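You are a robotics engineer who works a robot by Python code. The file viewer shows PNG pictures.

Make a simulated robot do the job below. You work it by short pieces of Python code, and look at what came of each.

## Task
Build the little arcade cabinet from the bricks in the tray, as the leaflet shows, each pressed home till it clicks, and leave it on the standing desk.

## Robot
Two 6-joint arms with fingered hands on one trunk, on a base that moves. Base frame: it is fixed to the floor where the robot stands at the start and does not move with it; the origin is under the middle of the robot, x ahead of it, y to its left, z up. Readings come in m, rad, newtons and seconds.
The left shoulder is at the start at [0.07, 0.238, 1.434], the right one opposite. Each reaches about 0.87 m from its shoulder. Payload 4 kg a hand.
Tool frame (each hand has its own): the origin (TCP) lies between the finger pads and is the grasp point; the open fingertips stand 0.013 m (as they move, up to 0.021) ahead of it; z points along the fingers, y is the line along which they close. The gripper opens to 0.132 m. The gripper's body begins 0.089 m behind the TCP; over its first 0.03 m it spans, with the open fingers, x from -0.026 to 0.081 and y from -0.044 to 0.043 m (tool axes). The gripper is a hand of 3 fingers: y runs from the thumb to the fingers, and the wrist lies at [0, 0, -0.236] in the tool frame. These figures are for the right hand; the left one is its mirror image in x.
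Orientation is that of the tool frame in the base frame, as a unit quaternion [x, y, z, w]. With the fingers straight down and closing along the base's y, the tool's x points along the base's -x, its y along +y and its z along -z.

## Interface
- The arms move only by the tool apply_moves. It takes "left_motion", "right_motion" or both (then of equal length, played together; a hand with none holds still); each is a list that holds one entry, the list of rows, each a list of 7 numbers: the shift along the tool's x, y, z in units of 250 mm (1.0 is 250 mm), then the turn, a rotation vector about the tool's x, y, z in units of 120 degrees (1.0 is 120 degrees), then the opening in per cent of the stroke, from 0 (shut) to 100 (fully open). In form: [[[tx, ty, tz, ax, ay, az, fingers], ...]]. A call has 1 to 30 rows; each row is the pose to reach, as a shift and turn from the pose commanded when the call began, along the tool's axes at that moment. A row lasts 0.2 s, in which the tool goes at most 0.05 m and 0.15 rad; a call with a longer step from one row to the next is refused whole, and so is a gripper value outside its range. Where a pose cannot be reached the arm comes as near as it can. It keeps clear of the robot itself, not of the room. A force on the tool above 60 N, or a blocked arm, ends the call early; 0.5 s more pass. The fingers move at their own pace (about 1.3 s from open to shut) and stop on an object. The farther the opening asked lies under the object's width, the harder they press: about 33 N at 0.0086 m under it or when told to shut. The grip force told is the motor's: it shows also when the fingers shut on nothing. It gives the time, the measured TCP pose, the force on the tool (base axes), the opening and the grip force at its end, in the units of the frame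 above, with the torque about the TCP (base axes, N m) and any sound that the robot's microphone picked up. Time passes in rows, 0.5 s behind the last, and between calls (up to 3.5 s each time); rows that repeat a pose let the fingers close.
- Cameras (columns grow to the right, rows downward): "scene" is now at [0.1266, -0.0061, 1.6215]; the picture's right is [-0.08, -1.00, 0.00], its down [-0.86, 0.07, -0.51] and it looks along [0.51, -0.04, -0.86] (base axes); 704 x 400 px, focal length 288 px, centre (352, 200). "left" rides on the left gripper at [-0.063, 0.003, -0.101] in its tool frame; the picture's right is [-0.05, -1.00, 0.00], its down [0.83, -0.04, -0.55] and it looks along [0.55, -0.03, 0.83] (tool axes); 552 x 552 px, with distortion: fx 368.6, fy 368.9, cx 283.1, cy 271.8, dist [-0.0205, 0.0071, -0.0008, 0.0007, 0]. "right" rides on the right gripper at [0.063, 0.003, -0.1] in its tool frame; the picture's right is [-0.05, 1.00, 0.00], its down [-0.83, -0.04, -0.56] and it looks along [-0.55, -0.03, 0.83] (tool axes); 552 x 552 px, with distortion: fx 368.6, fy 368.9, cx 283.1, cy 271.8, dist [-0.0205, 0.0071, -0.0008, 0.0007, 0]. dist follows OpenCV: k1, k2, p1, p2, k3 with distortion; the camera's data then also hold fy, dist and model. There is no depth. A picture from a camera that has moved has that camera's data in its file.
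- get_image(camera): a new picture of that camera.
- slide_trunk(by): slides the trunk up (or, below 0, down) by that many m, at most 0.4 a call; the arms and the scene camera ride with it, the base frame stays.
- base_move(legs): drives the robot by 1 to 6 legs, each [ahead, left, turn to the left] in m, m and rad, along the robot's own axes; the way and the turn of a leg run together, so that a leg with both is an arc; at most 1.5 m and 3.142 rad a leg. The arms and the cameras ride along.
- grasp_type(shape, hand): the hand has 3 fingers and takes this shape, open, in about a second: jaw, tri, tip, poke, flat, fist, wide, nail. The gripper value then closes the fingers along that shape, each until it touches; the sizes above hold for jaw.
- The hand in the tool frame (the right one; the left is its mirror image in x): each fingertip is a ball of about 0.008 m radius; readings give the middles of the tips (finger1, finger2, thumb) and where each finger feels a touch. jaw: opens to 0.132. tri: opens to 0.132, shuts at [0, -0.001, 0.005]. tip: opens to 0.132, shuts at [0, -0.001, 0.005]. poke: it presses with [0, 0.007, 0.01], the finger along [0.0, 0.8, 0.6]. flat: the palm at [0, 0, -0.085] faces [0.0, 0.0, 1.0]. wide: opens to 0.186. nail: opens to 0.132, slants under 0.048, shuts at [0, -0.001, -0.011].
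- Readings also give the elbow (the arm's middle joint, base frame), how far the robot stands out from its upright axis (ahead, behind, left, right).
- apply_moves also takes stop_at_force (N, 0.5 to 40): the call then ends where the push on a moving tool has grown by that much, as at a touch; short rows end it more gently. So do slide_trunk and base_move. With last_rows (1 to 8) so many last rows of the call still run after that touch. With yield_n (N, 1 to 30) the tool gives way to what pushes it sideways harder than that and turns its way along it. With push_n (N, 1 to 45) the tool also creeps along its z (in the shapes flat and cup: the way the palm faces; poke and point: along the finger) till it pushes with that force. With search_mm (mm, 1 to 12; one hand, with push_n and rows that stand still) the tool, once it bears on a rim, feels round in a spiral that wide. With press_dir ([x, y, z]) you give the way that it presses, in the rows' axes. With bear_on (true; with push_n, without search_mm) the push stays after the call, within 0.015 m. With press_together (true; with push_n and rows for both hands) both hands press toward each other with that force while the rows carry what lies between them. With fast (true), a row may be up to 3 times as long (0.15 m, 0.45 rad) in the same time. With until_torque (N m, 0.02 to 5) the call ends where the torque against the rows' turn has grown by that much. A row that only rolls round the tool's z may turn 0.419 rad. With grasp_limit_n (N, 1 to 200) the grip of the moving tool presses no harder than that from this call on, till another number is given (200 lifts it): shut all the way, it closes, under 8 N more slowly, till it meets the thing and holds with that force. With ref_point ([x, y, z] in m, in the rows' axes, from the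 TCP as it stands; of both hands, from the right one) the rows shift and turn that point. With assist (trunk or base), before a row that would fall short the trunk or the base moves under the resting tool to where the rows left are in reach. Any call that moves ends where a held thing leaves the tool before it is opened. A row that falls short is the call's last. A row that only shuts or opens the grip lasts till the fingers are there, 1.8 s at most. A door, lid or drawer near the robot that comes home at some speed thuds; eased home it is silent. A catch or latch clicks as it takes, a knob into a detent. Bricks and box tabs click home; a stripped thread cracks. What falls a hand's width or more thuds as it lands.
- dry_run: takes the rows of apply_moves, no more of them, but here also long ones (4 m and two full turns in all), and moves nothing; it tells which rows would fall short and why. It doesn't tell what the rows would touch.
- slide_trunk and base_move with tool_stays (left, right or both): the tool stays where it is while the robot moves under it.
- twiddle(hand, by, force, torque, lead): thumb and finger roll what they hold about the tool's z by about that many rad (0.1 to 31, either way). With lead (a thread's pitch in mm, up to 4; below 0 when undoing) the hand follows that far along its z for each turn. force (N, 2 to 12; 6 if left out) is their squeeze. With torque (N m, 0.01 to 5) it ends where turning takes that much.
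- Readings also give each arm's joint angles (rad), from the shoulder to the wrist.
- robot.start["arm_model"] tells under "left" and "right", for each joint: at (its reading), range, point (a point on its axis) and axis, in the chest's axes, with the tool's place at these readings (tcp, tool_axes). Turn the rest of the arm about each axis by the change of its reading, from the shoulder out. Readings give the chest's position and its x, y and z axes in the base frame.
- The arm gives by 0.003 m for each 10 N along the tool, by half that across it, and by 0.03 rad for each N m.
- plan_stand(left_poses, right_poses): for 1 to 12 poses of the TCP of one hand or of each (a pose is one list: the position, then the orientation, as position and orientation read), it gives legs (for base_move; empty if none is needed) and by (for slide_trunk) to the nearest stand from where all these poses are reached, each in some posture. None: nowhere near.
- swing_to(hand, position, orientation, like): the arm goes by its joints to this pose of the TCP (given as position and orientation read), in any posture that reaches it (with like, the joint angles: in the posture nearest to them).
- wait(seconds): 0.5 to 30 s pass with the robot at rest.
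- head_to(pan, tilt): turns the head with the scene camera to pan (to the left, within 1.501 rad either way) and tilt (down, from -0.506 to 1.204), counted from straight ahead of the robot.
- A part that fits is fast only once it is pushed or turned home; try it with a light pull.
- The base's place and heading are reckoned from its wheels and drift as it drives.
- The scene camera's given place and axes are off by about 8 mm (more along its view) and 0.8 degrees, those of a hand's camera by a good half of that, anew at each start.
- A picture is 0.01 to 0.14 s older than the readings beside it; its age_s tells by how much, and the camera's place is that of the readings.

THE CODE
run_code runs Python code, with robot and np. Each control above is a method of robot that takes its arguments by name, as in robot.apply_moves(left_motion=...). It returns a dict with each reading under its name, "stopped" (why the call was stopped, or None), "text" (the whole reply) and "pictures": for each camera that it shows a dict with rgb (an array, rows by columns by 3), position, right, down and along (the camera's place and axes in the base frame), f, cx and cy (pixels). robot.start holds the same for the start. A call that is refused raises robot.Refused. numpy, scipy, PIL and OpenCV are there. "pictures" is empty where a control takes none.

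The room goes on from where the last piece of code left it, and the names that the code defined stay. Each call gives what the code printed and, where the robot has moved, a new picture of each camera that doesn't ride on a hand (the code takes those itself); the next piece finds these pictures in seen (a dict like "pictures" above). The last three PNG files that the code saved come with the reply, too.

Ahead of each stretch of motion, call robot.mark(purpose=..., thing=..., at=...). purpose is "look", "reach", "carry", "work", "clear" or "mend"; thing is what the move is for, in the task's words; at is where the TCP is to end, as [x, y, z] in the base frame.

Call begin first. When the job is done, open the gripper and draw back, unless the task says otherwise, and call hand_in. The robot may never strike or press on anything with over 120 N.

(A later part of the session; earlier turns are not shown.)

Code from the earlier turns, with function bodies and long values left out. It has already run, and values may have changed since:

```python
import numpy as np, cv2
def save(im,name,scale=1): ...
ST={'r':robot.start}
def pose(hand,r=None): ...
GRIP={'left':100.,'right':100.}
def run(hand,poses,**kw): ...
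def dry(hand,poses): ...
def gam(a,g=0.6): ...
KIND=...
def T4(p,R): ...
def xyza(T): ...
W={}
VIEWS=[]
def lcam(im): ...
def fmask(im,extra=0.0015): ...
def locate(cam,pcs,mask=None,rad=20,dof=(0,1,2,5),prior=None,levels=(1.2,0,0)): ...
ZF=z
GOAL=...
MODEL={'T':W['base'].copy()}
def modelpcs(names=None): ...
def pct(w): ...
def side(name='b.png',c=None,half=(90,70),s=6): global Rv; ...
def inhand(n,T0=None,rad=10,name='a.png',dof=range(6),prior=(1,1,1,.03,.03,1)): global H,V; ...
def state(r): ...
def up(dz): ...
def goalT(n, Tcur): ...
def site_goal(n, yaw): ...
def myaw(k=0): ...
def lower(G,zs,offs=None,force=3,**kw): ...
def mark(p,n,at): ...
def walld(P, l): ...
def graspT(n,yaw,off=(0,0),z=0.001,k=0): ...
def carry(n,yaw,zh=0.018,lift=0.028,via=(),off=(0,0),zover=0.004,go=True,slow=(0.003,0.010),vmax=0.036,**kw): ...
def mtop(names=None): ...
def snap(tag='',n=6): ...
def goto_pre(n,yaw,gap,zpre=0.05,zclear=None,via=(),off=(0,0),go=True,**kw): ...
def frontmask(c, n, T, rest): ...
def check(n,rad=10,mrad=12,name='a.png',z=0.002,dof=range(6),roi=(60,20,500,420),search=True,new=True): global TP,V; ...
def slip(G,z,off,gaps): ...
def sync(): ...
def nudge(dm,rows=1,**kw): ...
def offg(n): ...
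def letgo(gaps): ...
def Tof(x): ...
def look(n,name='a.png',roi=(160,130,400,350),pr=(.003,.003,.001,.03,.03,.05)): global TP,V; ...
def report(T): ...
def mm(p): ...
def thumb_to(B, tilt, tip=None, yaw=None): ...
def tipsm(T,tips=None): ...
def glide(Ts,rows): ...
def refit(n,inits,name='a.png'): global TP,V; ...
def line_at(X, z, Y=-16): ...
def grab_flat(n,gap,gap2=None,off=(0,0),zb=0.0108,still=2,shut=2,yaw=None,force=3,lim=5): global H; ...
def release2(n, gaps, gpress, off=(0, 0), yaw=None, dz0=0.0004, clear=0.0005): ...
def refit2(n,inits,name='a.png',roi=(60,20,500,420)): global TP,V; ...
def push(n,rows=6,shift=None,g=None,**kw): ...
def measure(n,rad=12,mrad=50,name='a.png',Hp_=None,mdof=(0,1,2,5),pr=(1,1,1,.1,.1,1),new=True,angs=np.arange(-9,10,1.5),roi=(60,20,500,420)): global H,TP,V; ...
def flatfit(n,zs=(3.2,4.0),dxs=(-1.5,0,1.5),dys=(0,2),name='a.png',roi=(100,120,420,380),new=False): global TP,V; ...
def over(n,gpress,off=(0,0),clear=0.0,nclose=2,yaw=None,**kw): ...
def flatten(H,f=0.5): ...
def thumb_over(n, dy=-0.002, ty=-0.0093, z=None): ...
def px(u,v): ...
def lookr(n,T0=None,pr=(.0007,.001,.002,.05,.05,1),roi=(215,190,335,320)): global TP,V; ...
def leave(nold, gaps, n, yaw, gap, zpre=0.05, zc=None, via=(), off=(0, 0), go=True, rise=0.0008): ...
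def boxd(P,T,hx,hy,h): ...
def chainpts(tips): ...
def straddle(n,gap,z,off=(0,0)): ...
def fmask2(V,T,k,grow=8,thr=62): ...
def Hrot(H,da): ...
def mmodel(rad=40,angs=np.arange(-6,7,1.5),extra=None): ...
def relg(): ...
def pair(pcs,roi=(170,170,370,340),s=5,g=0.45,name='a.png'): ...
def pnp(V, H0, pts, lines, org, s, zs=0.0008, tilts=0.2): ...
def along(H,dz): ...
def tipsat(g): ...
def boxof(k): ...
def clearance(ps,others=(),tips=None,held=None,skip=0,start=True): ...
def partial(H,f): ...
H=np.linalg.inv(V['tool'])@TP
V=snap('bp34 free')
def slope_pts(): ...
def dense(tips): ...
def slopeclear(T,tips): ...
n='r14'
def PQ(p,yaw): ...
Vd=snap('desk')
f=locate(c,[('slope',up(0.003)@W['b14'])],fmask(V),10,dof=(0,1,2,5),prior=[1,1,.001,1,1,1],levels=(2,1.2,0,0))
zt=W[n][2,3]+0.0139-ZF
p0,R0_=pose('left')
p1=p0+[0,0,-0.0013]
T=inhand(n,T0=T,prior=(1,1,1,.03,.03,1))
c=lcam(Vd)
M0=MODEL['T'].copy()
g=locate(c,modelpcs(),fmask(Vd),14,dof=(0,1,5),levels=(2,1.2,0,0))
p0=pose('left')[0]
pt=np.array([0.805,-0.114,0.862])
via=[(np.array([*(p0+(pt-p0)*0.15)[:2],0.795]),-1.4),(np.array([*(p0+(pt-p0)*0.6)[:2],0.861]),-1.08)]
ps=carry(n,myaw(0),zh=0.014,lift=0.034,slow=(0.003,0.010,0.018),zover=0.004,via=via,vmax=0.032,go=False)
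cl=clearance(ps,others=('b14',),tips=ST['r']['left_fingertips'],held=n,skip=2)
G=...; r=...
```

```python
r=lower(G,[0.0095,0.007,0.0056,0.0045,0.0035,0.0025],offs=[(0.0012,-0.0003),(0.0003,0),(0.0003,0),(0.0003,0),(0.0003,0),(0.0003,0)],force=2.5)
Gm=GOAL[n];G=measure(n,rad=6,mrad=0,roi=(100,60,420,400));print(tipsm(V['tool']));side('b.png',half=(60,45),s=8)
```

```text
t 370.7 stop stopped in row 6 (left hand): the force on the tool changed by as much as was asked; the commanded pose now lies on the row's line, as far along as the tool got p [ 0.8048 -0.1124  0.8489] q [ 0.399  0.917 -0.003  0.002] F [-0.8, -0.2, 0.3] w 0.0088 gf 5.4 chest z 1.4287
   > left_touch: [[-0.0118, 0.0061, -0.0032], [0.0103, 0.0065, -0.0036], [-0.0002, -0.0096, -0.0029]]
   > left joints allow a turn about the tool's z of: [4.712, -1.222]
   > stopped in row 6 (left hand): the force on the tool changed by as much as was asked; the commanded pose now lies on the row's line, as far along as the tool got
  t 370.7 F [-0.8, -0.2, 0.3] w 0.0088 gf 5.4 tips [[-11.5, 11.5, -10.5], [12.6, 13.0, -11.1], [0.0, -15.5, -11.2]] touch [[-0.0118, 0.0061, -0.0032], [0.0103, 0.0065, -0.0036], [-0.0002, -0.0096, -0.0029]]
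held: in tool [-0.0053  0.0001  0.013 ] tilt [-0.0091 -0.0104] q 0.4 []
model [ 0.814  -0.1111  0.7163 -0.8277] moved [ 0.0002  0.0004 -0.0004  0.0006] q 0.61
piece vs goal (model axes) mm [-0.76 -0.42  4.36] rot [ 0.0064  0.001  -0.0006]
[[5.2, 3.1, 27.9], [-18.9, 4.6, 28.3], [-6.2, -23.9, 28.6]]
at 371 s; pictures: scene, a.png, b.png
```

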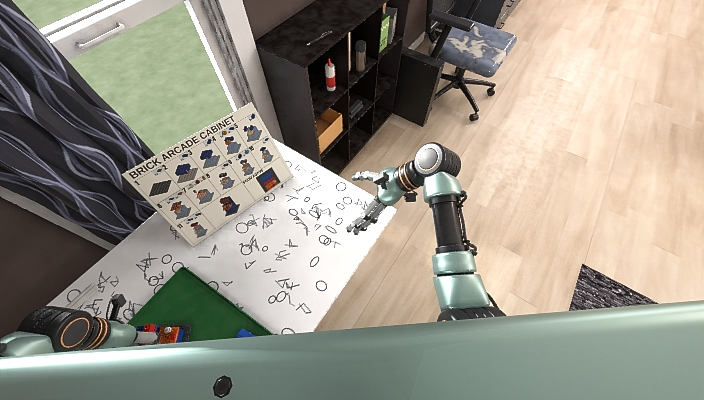

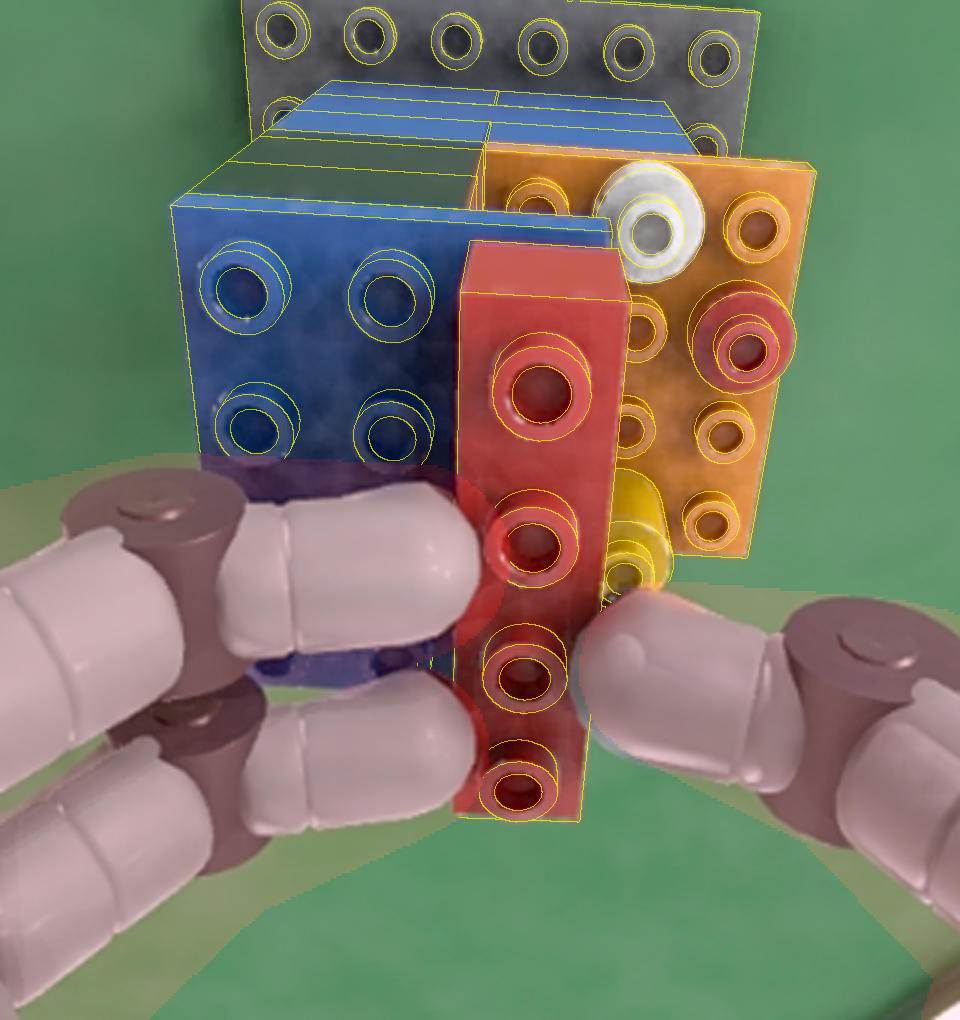

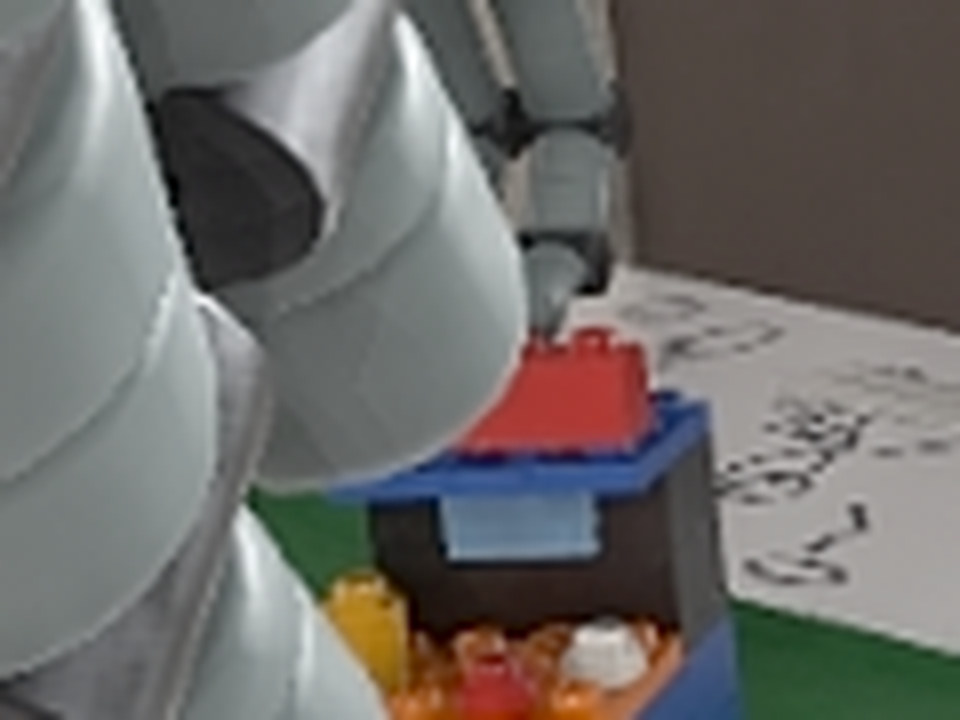

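```python
r=lower(G,[0.0046,0.0041,0.0032,0.0023],offs=[(0.0002,0.0004)]*4,force=3)
G=measure(n,rad=6,mrad=0,roi=(100,60,420,400));print(tipsm(V['tool']));side('b.png',half=(60,45),s=8)
```

```text
t 372.2 stop stopped in row 4 (left hand): the force on the tool changed by as much as was asked; the commanded pose now lies on the row's line, as far along as the tool got p [ 0.8071 -0.1117  0.8487] q [ 0.4    0.916 -0.007 -0.002] F [0.4, 0.0, 1.7] w 0.009 gf 4.8 chest z 1.4287
   > left_touch: [[-0.011, 0.0059, -0.0045], [0.0108, 0.0059, -0.0036], [0.0001, -0.0083, -0.0029]]
   > left joints allow a turn about the tool's z of: [4.712, -1.222]
   > stopped in row 4 (left hand): the force on the tool changed by as much as was asked; the commanded pose now lies on the row's line, as far along as the tool got
  t 372.2 F [0.4, 0.0, 1.7] w 0.009 gf 4.8 tips [[-11.5, 11.5, -10.5], [12.6, 13.0, -11.1], [0.0, -15.0, -11.0]] touch [[-0.011, 0.0059, -0.0045], [0.0108, 0.0059, -0.0036], [0.0001, -0.0083, -0.0029]]
held: in tool [-0.0053  0.0021  0.0126] tilt [-0.0104 -0.1345] q 0.34 []
model [ 0.8149 -0.1111  0.7167 -0.8248] moved [0.0009 0.     0.0005 0.0029] q 0.63
piece vs goal (model axes) mm [0.26 3.01 4.81] rot [0.1209 0.004  0.0026]
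[[6.3, 4.8, 27.8], [-17.8, 6.3, 28.3], [-5.2, -21.7, 28.6]]
at 372 s; pictures: scene, a.png, b.png
```

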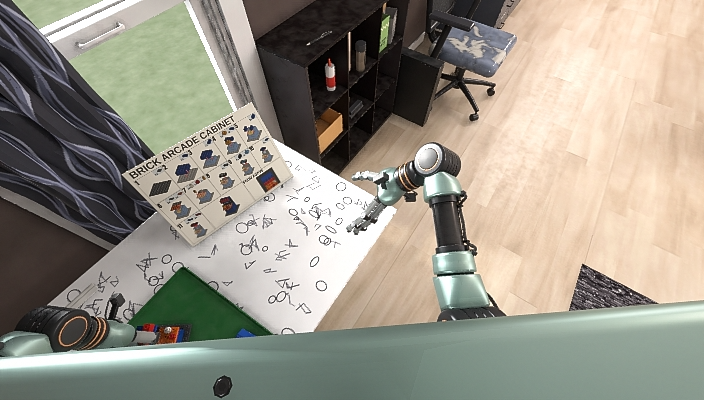

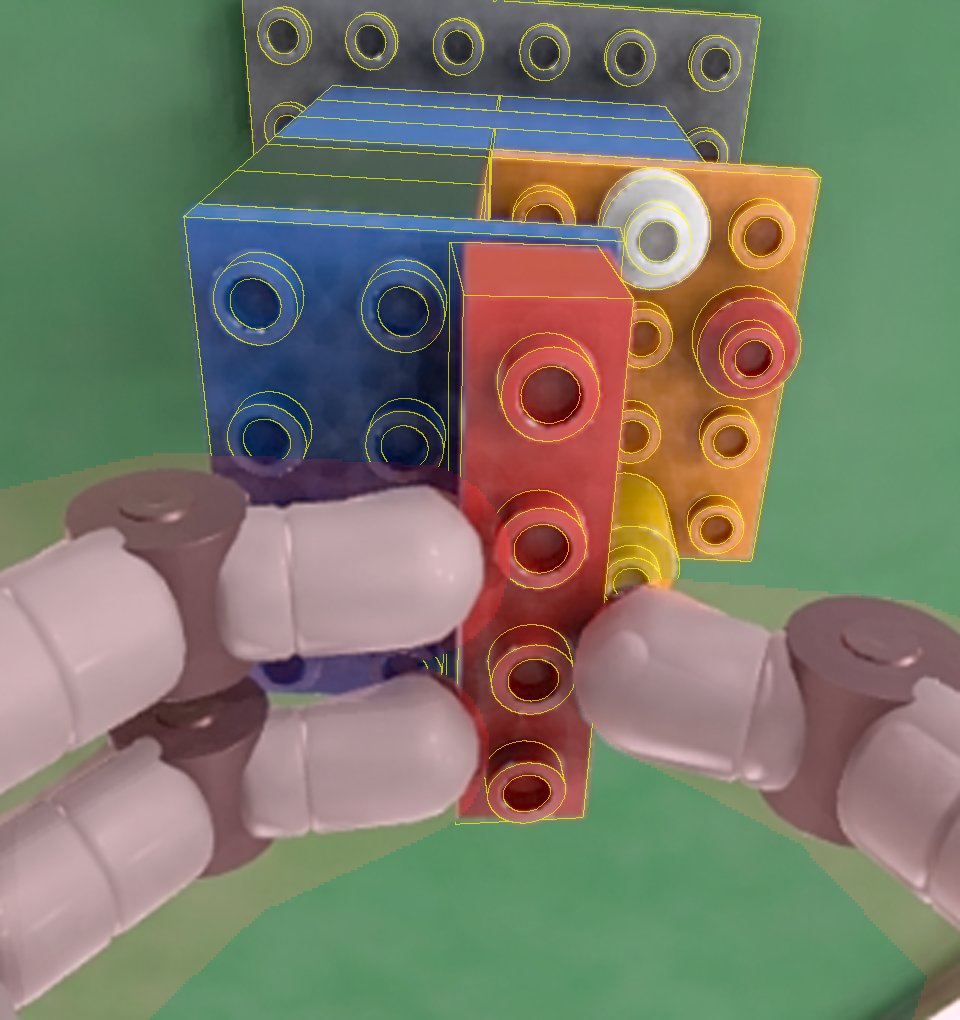

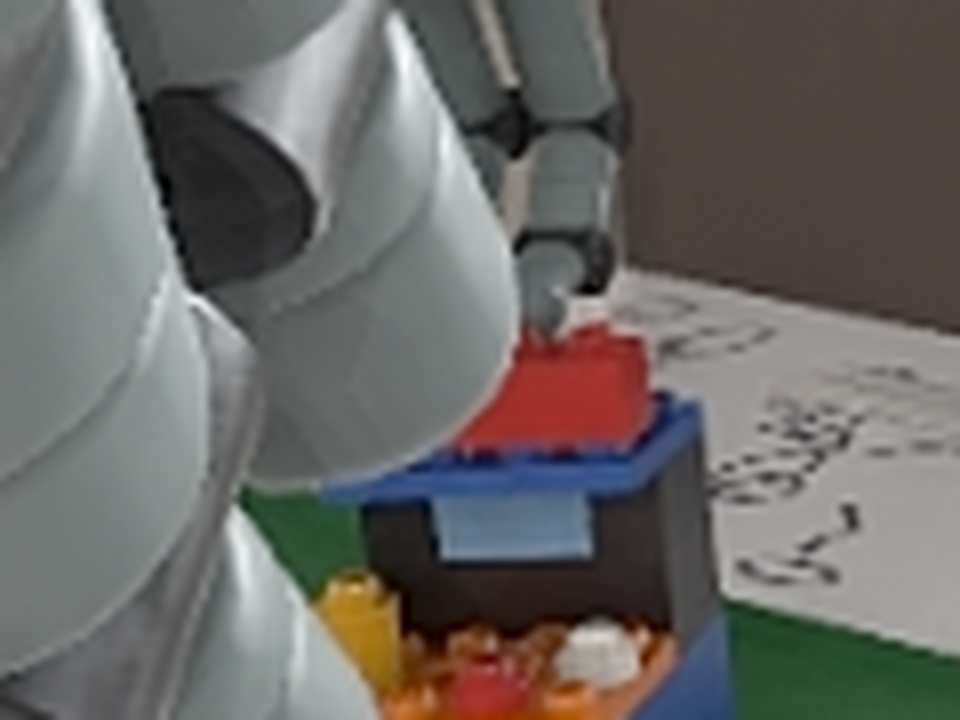

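```python
Va=VIEWS[-2];V=snap('r14 z',12)
cr_=lambda v:cv2.resize(gam(v['rgb'][115:200,235:325],0.6),None,fx=9,fy=9,interpolation=cv2.INTER_CUBIC)
save(np.hstack([cr_(Va),cr_(V)]),'a.png')
```

```text
at 372 s; pictures: a.png
```

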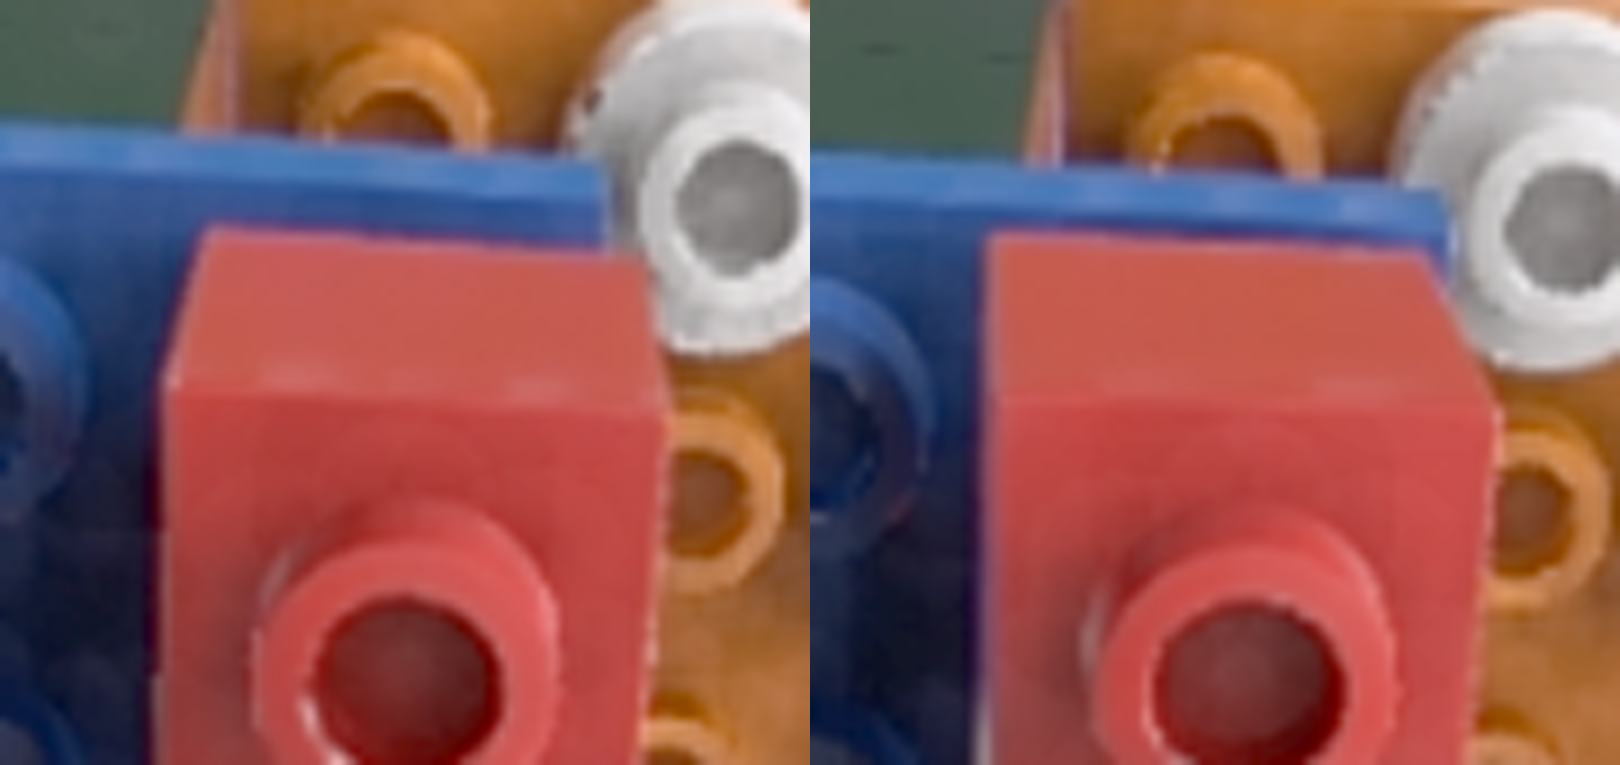

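```python
def c39(u,v): p=np.array([100,60])+(np.array([u,v])+.5)/3-.5;return tuple((p-[235,115]+.5)*9-.5)
L_=31.8;w_=7.8
pts=[((-L_,w_,0),(180,232)),((-L_,-w_,0),(615,250)),((-L_,w_,-19.2),(180,400)),((-L_,-w_,-19.2),(690,407)),((-24,0,-23.2),(440,682)),((24,0,-23.2),c39(527,791)),((8,0,-23.2),c39(533,679)),((L_,-w_,-19.2),c39(583,818))]
Tn=pnp(V,T4([0,0,0.0128],np.eye(3)),pts,[],(235,115),9,zs=0.0005)
B14=T4([0,0,0],np.diag([-1.,1,-1]));H=Tn@B14;mmodel(0);TP=V['tool']@H;relg()
pts0=[((-L_,w_,0),(207,227)),((-L_,-w_,0),(640,258)),((-L_,w_,-19.2),(165,388)),((-L_,-w_,-19.2),(668,413)),((-24,0,-23.2),(408,680)),((24,0,-23.2),c39(518,791)),((8,0,-23.2),c39(525,678)),((L_,-w_,-19.2),c39(579,821))]
Tn0=pnp(Va,T4([0,0,0.0128],np.eye(3)),pts0,[],(235,115),9,zs=0.0005)
pair(modelpcs()+[(KIND[n],TP)],roi=(215,105,335,345),s=5,g=0.6)
```

```text
pnp [-0.0051  0.0006  0.0132 -0.0733  0.0114 -0.0009] res [-0.8  0.3  0.2  0.1  0.8 -2.2  0.5  0.1 -1.   1.9 -0.5  0.4 -0.1 -0.2  1.  -0.2  0.9 -0.4  0.1]
model [ 0.8149 -0.1111  0.7167 -0.8249] moved [ 0.     -0.      0.     -0.0001] q 0.63
piece vs goal [-0.    1.53  4.16] rot [0.0593 0.005  0.0032]
pnp [-0.005  -0.0003  0.0134  0.0068  0.0148 -0.0011] res [-0.9  0.9  0.5 -0.3 -0.2 -1.4  1.3 -0.5 -0.7  1.6  0.   0.1 -0.6 -0.1  0.5  0.   1.2  0.   0.1]
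at 372 s; pictures: a.png
```

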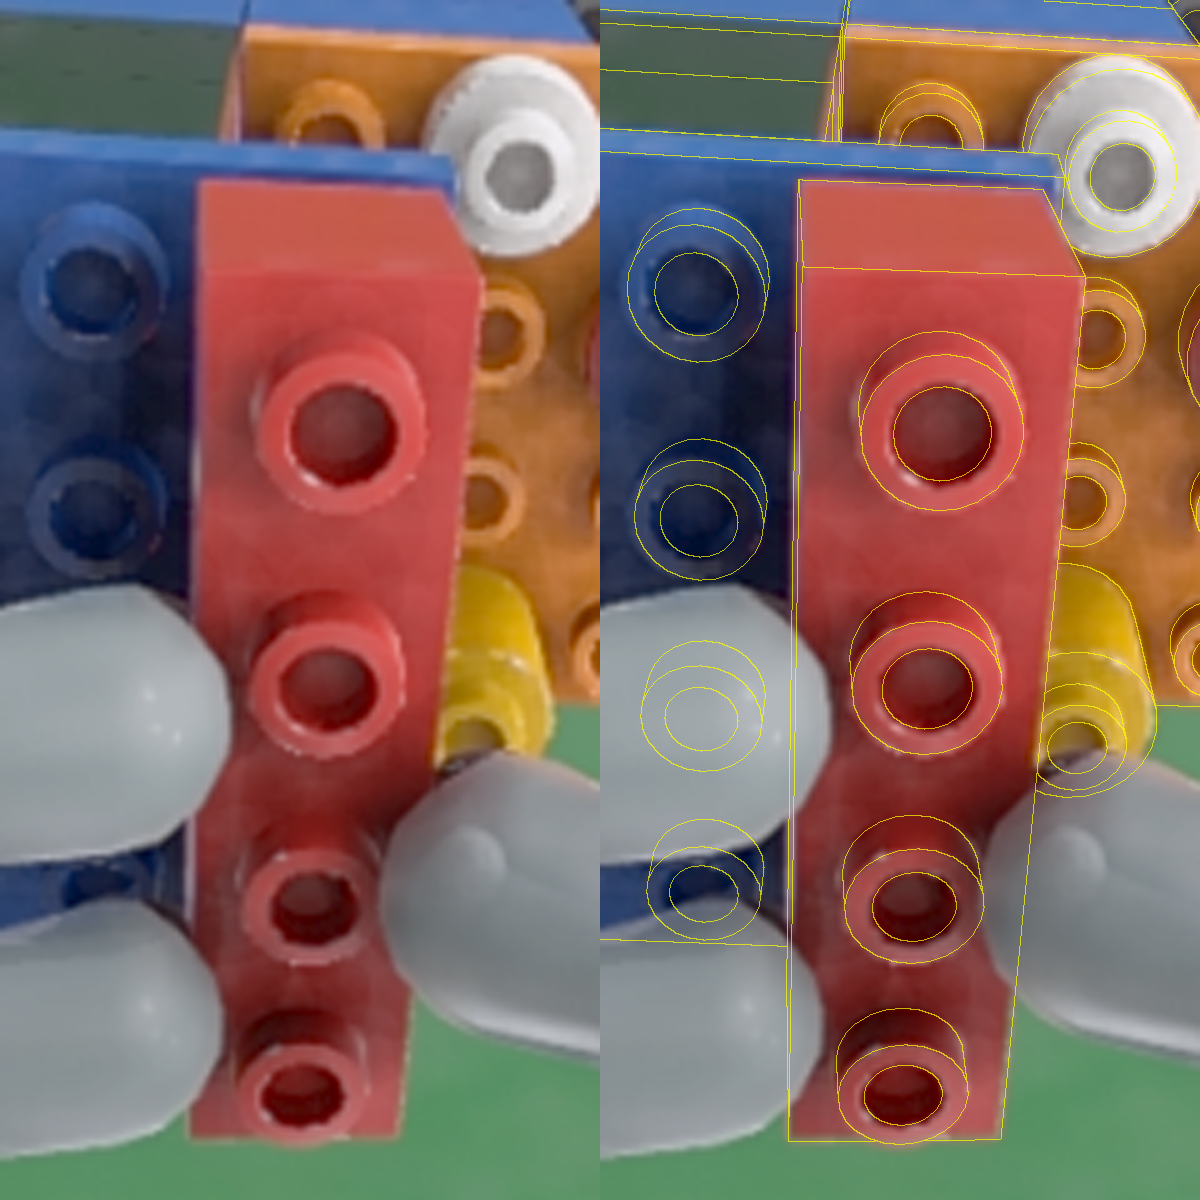

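```python
G=goalT(n,TP);mark('mend',n,(G@np.linalg.inv(H))[:3,3])
r=lower(G,[0.0054,0.0052,0.0046],offs=[(0.0001,0.0009),(0.0001,0.0005),(0.0001,0.0005)],force=None)
def edgecheck(name='a.png'):
    global V,TP
    V=snap('r14',10);mmodel(0);TP=V['tool']@H;relg();pair(modelpcs()+[(KIND[n],TP)],roi=(225,110,335,215),s=8,g=0.6,name=name)
edgecheck();side('b.png',half=(48,36),s=10)
```

```text
t 373.1 stop None p [ 0.8065 -0.1111  0.8499] q [ 0.4    0.916 -0.033 -0.01 ] F [-0.6, 0.1, -0.8] w 0.0084 gf 5.0 chest z 1.4287
   > left_touch: [[-0.011, 0.0063, -0.0035], [0.0119, 0.0061, -0.0035], [-0.0013, -0.009, -0.0024]]
   > left joints allow a turn about the tool's z of: [4.538, -1.222]
  t 373.1 F [-0.6, 0.1, -0.8] w 0.0084 gf 5.0 tips [[-11.5, 11.5, -10.5], [11.3, 12.2, -10.2], [0.2, -13.4, -12.3]] touch [[-0.011, 0.0063, -0.0035], [0.0119, 0.0061, -0.0035], [-0.0013, -0.009, -0.0024]]
model [ 0.8142 -0.1109  0.7169 -0.8266] moved [-0.0007  0.0002  0.0002 -0.0017] q 0.61
piece vs goal [-0.17  0.21  4.88] rot [0.0051 0.0011 0.0038]
at 373 s; pictures: scene, a.png, b.png
```

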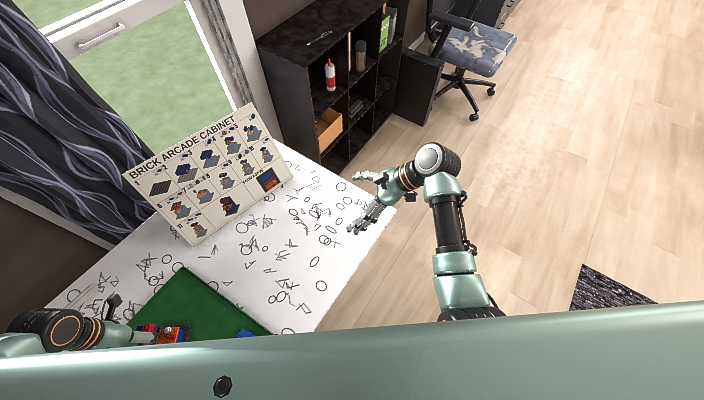

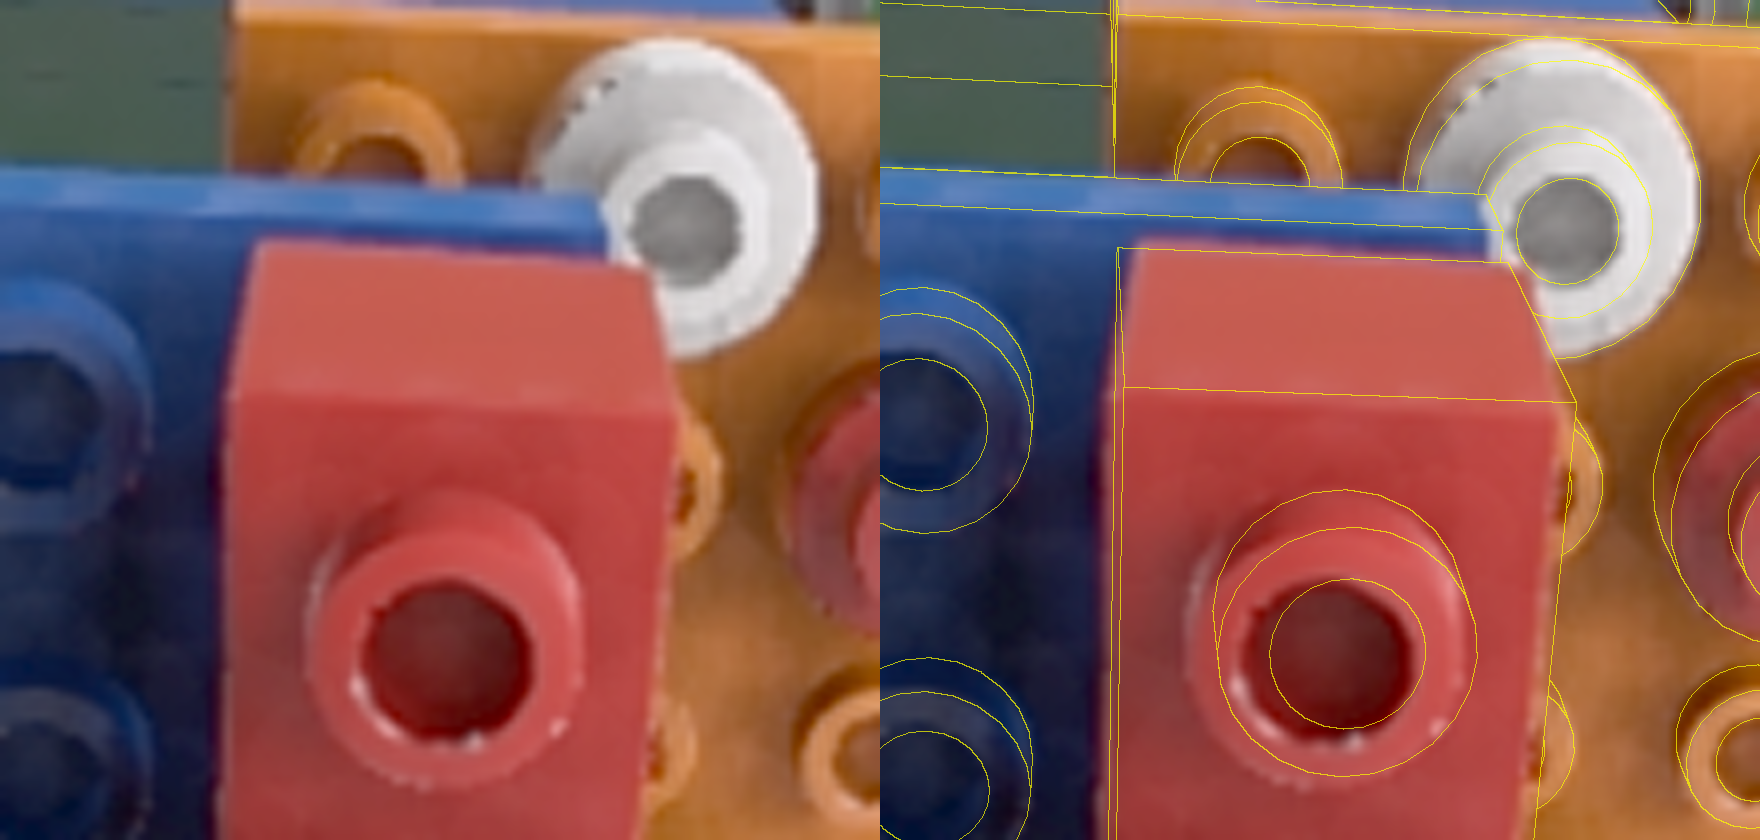

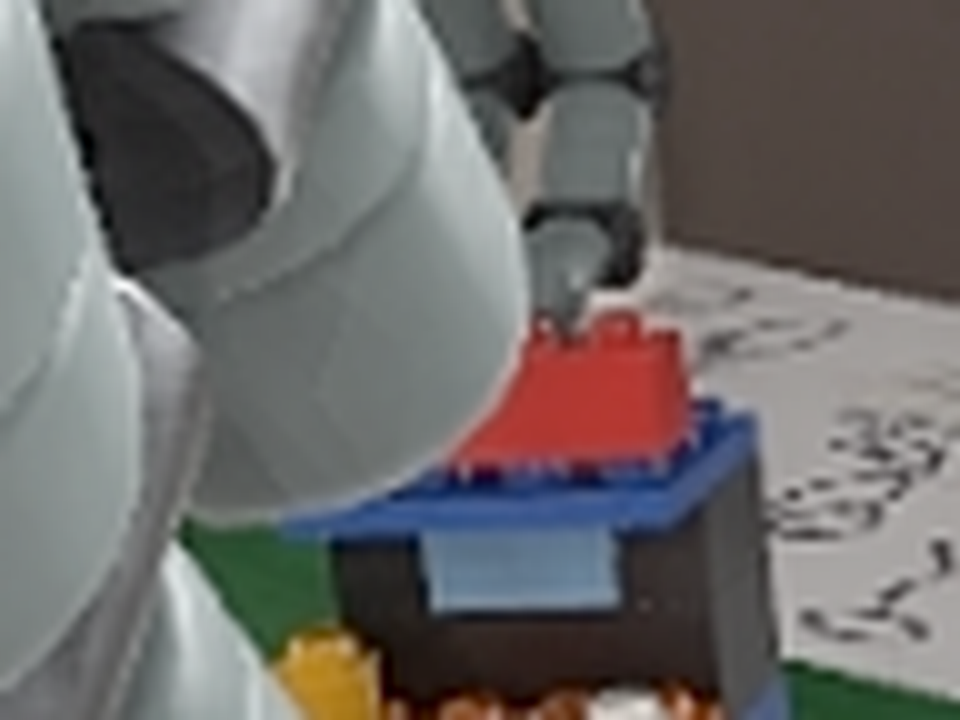

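```python
import inspect
H=Tn0@B14
edgecheck()
print(pose('left'),ST['r']['left_ft_force'])
```

```text
model [ 0.8142 -0.1109  0.7169 -0.8266] moved [-0.  0. -0.  0.] q 0.61
piece vs goal [-0.25 -0.71  4.78] rot [-0.0751  0.0044  0.0035]
(array([ 0.805 , -0.112 ,  0.8502]), array([[-0.6797,  0.7322, -0.043 ],
       [ 0.7334,  0.6777, -0.0539],
       [-0.0103, -0.0682, -0.9976]])) [-0.6, 0.1, -0.8]
at 373 s; pictures: a.png
```

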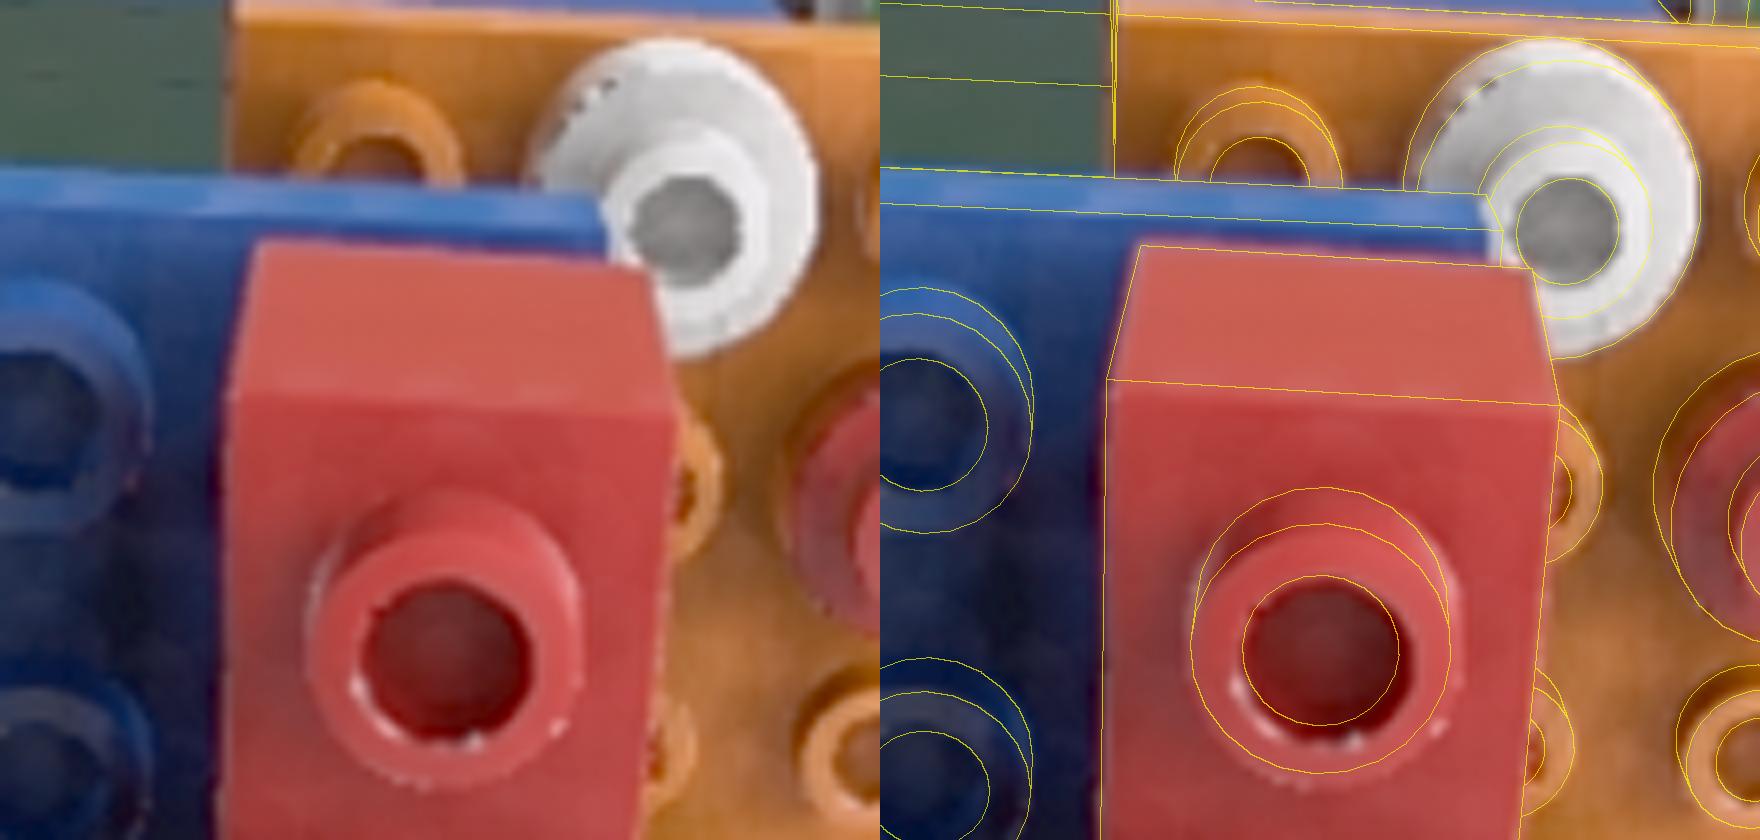

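```python
G=goalT(n,V['tool']@H)
mark('carry',n,(G@np.linalg.inv(H))[:3,3])
r=lower(G,[0.0054,0.0052],[(0.0001,0.0004),(0.0001,0.0004)],force=3)
edgecheck()
print(pose('left'))
```

```text
t 374.0 stop None p [ 0.809  -0.1122  0.8501] q [0.403 0.915 0.    0.008] F [0.2, 0.1, -0.7] w 0.0084 gf 5.3 chest z 1.4287
   > left_touch: [[-0.0109, 0.0069, -0.0039], [0.0121, 0.0066, -0.0032], [-0.0015, -0.0092, -0.0038]]
   > left joints allow a turn about the tool's z of: [4.712, -1.222]
  t 374.0 F [0.2, 0.1, -0.7] w 0.0084 gf 5.3 tips [[-11.5, 11.5, -10.5], [11.3, 12.2, -10.2], [0.2, -13.4, -12.3]] touch [[-0.0109, 0.0069, -0.0039], [0.0121, 0.0066, -0.0032], [-0.0015, -0.0092, -0.0038]]
model [ 0.8141 -0.1108  0.7174 -0.827 ] moved [-0.0001  0.0001  0.0005 -0.0004] q 0.61
piece vs goal [0.85 0.74 5.16] rot [-0.0003 -0.0044 -0.0054]
(array([ 0.806 , -0.1123,  0.851 ]), array([[-0.6721,  0.7402,  0.0177],
       [ 0.7402,  0.6723, -0.0098],
       [-0.0192,  0.0065, -0.9998]]))
at 374 s; pictures: scene, a.png
```

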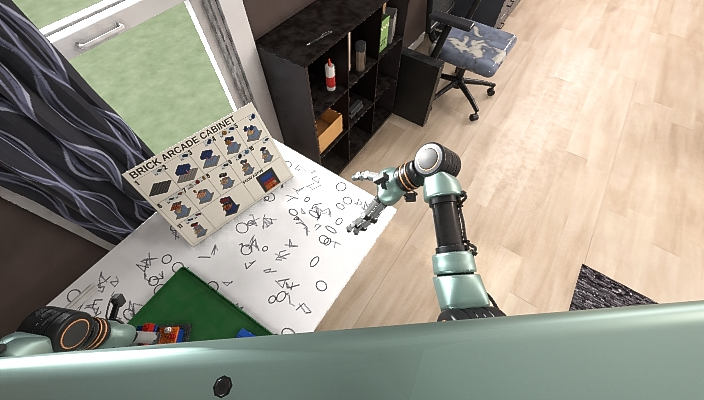

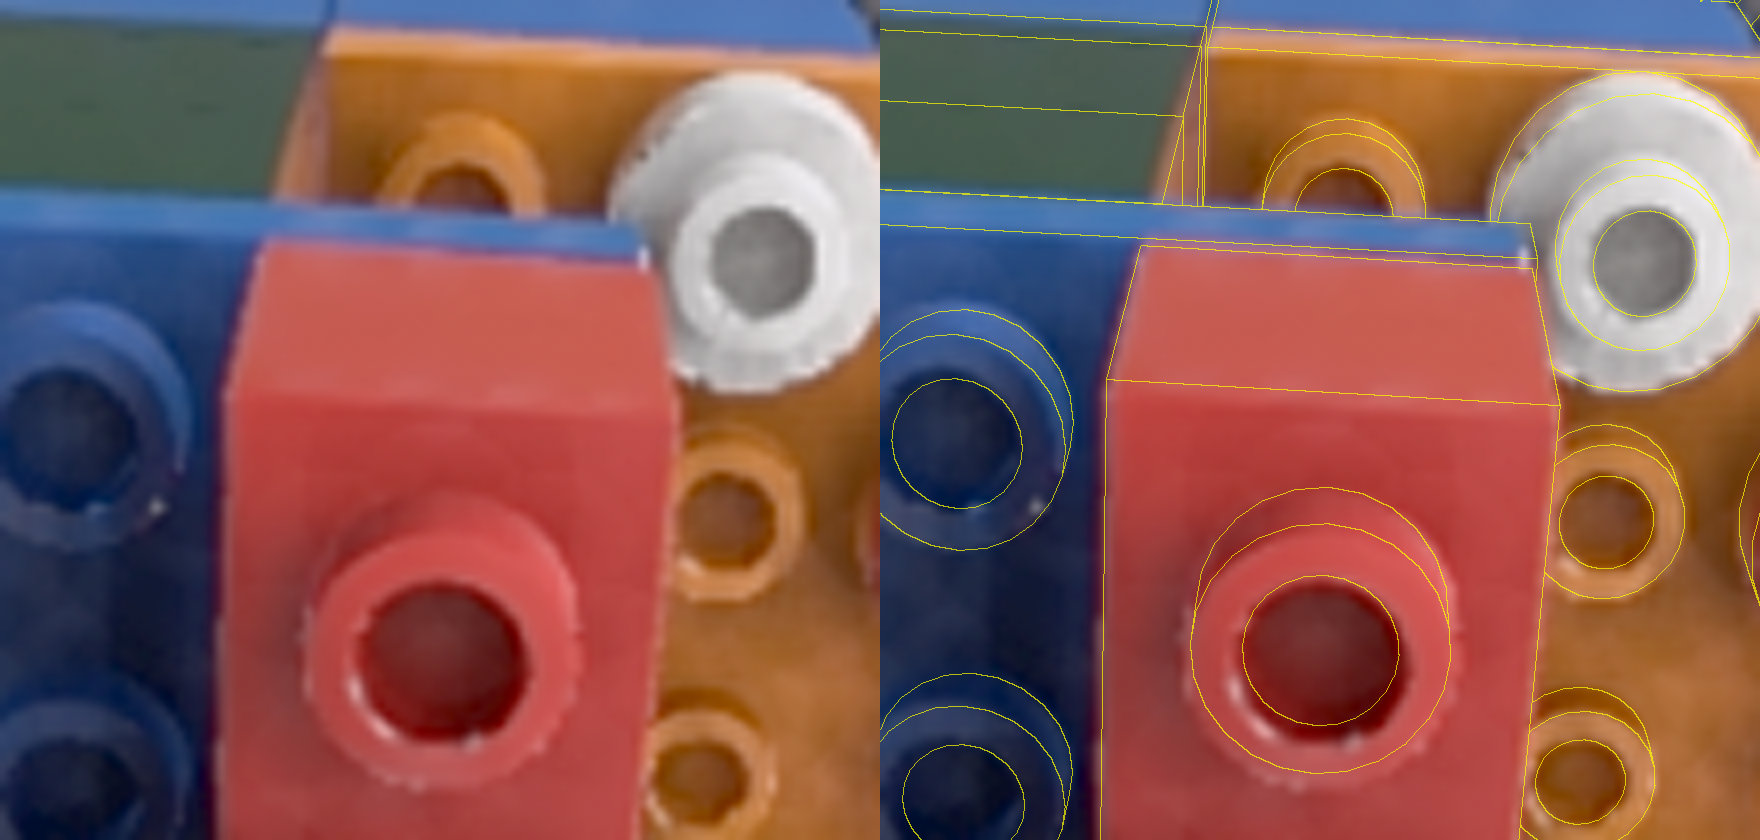

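```python
G=goalT(n,V['tool']@H)
o=(0.0002,0.0006)
r=lower(G,[0.0048,0.0043,0.0038,0.0033,0.0028],[o]*5,force=2.5)
edgecheck()
print(pose('left'))
```

```text
t 375.3 stop None p [ 0.8068 -0.1117  0.8477] q [0.401 0.916 0.003 0.005] F [0.6, 0.3, 0.0] w 0.0087 gf 5.2 chest z 1.4288
   > left_touch: [[-0.0116, 0.0071, -0.0048], [0.0121, 0.0064, -0.0038], [-0.0005, -0.0092, -0.0037]]
   > left joints allow a turn about the tool's z of: [4.712, -1.222]
  t 375.3 F [0.6, 0.3, 0.0] w 0.0087 gf 5.2 tips [[-11.5, 11.5, -10.5], [11.3, 12.2, -10.2], [0.2, -13.4, -12.3]] touch [[-0.0116, 0.0071, -0.0048], [0.0121, 0.0064, -0.0038], [-0.0005, -0.0092, -0.0037]]
model [ 0.8143 -0.1102  0.7167 -0.8224] moved [ 0.0002  0.0006 -0.0007  0.0047] q 0.62
piece vs goal [-0.31  0.35  3.12] rot [ 0.0012  0.0059 -0.0001]
(array([ 0.8052, -0.1113,  0.8484]), array([[-0.6795,  0.7336,  0.012 ],
       [ 0.7336,  0.6796, -0.0011],
       [-0.0089,  0.008 , -0.9999]]))
at 375 s; pictures: scene, a.png
```

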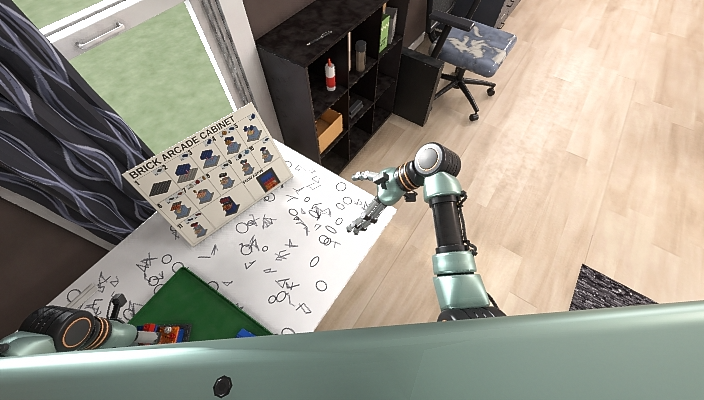

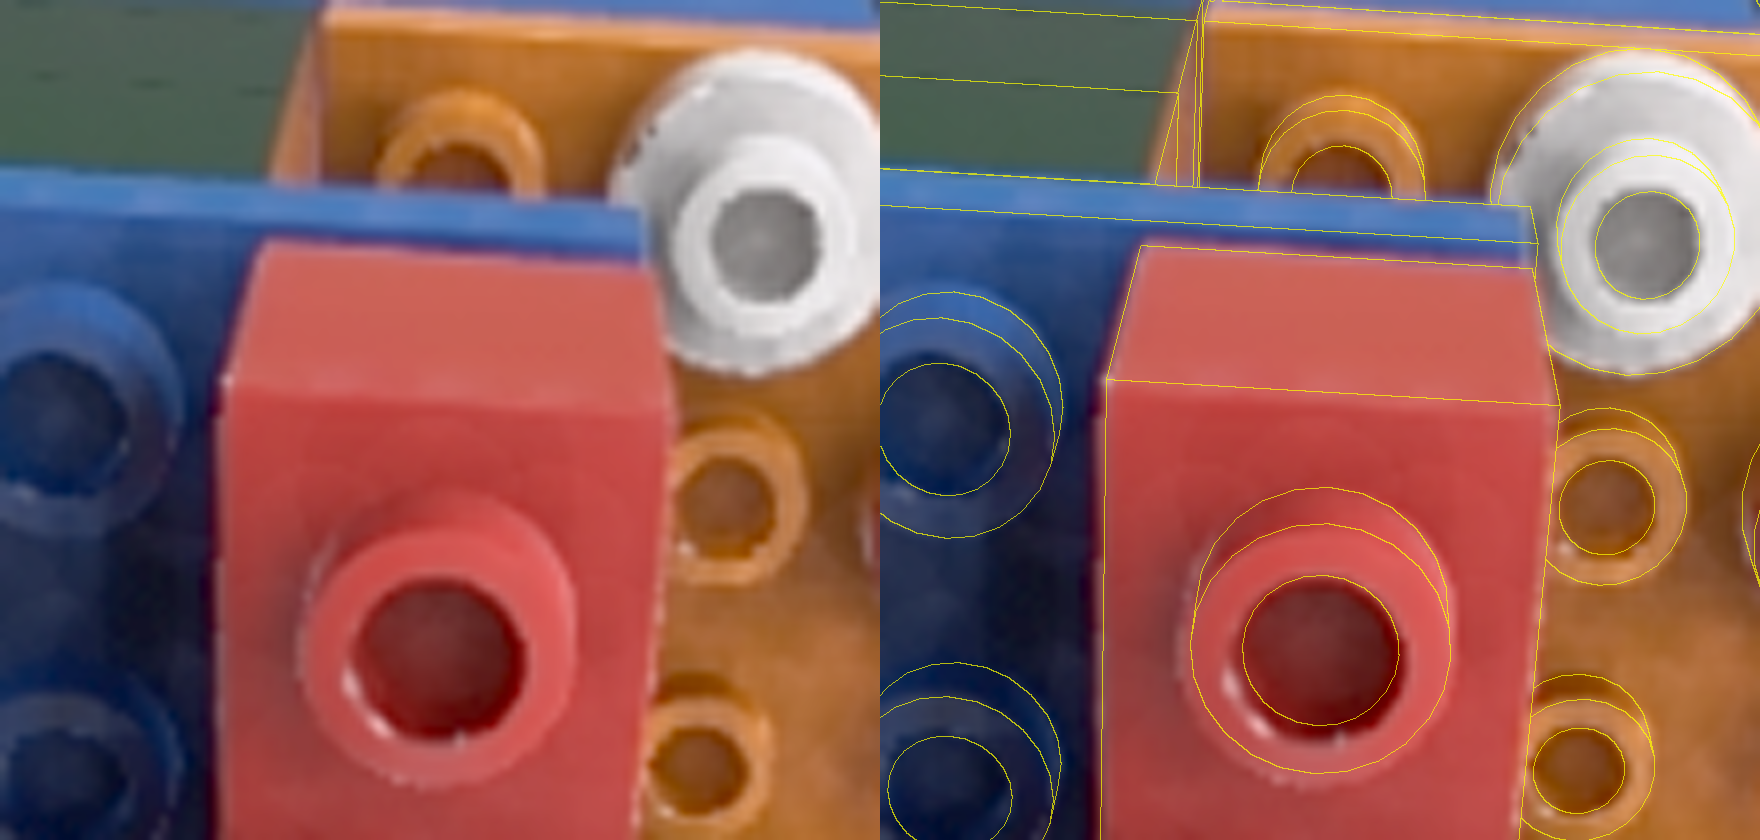

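```python
mark('work',n,(G@np.linalg.inv(H))[:3,3])
r=push(6,rows=5,grasp_limit_n=10)
print(r['text'][-600:])
edgecheck()
```

```text
t 376.5 stop None p [ 0.8054 -0.1127  0.8474] q [0.401 0.916 0.003 0.005] F [-0.5, 1.0, 6.8] w 0.0088 gf 10.3 chest z 1.4295
   > left_mean force: [-0.06, 0.19, 4.72]
   > left_touch: [[-0.0123, 0.007, -0.0041], [0.0102, 0.0067, -0.0039], [0.0006, -0.0092, -0.0025]]
   > right_mean force: [0.02, -0.09, 0.29]
   > left joints allow a turn about the tool's z of: [4.712, -1.222]
   tips [[-0.0115, 0.0115, -0.0105], [0.0115, 0.0123, -0.0114], [0.0002, -0.0134, -0.0123]]
  t 376.5 F [-0.5, 1.0, 6.8] w 0.0088 gf 10.3 tips [[-11.5, 11.5, -10.5], [11.5, 12.3, -11.4], [0.2, -13.4, -12.3]] touch [[-0.0123, 0.007, -0.0041], [0.0102, 0.0067, -0.0039], [0.0006, -0.0092, -0.0025]]
p_force: 0.1
right_shape: jaw
right_fingertips: [[0.0113, 0.0734, 0.0052], [-0.0117, 0.0741, 0.0043], [-0.0002, -0.0747, 0.0042]]
right_joint angles: [0.138, -0.138, 0.0, 1.672, 0.611, -1.656, -2.941]
right_elbow: [0.2632, -0.5443, 1.12]
left joints allow a turn about the tool's z of: [4.712, -1.222]
trunk travel left (down, up): [-0.875, 0.065]
robot x, y, heading: [0.2988, -0.3057, -0.792]
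stands out: [0.568, 0.262, 0.589, 0.299]
chest position: [0.2997, -0.3065, 1.4295]
chest axes: [[0.7014, -0.7128, -0.0009], [0.7128, 0.7014, -0.0007], [0.0011, -0.0002, 1.0]]
head pan, tilt: [-0.08, 1.033]
model [ 0.8132 -0.1112  0.7166 -0.8226] moved [-0.0011 -0.001  -0.     -0.0002] q 0.62
piece vs goal [-0.21 -0.09  2.51] rot [0.0002 0.0052 0.0004]
at 377 s; pictures: scene, a.png
```

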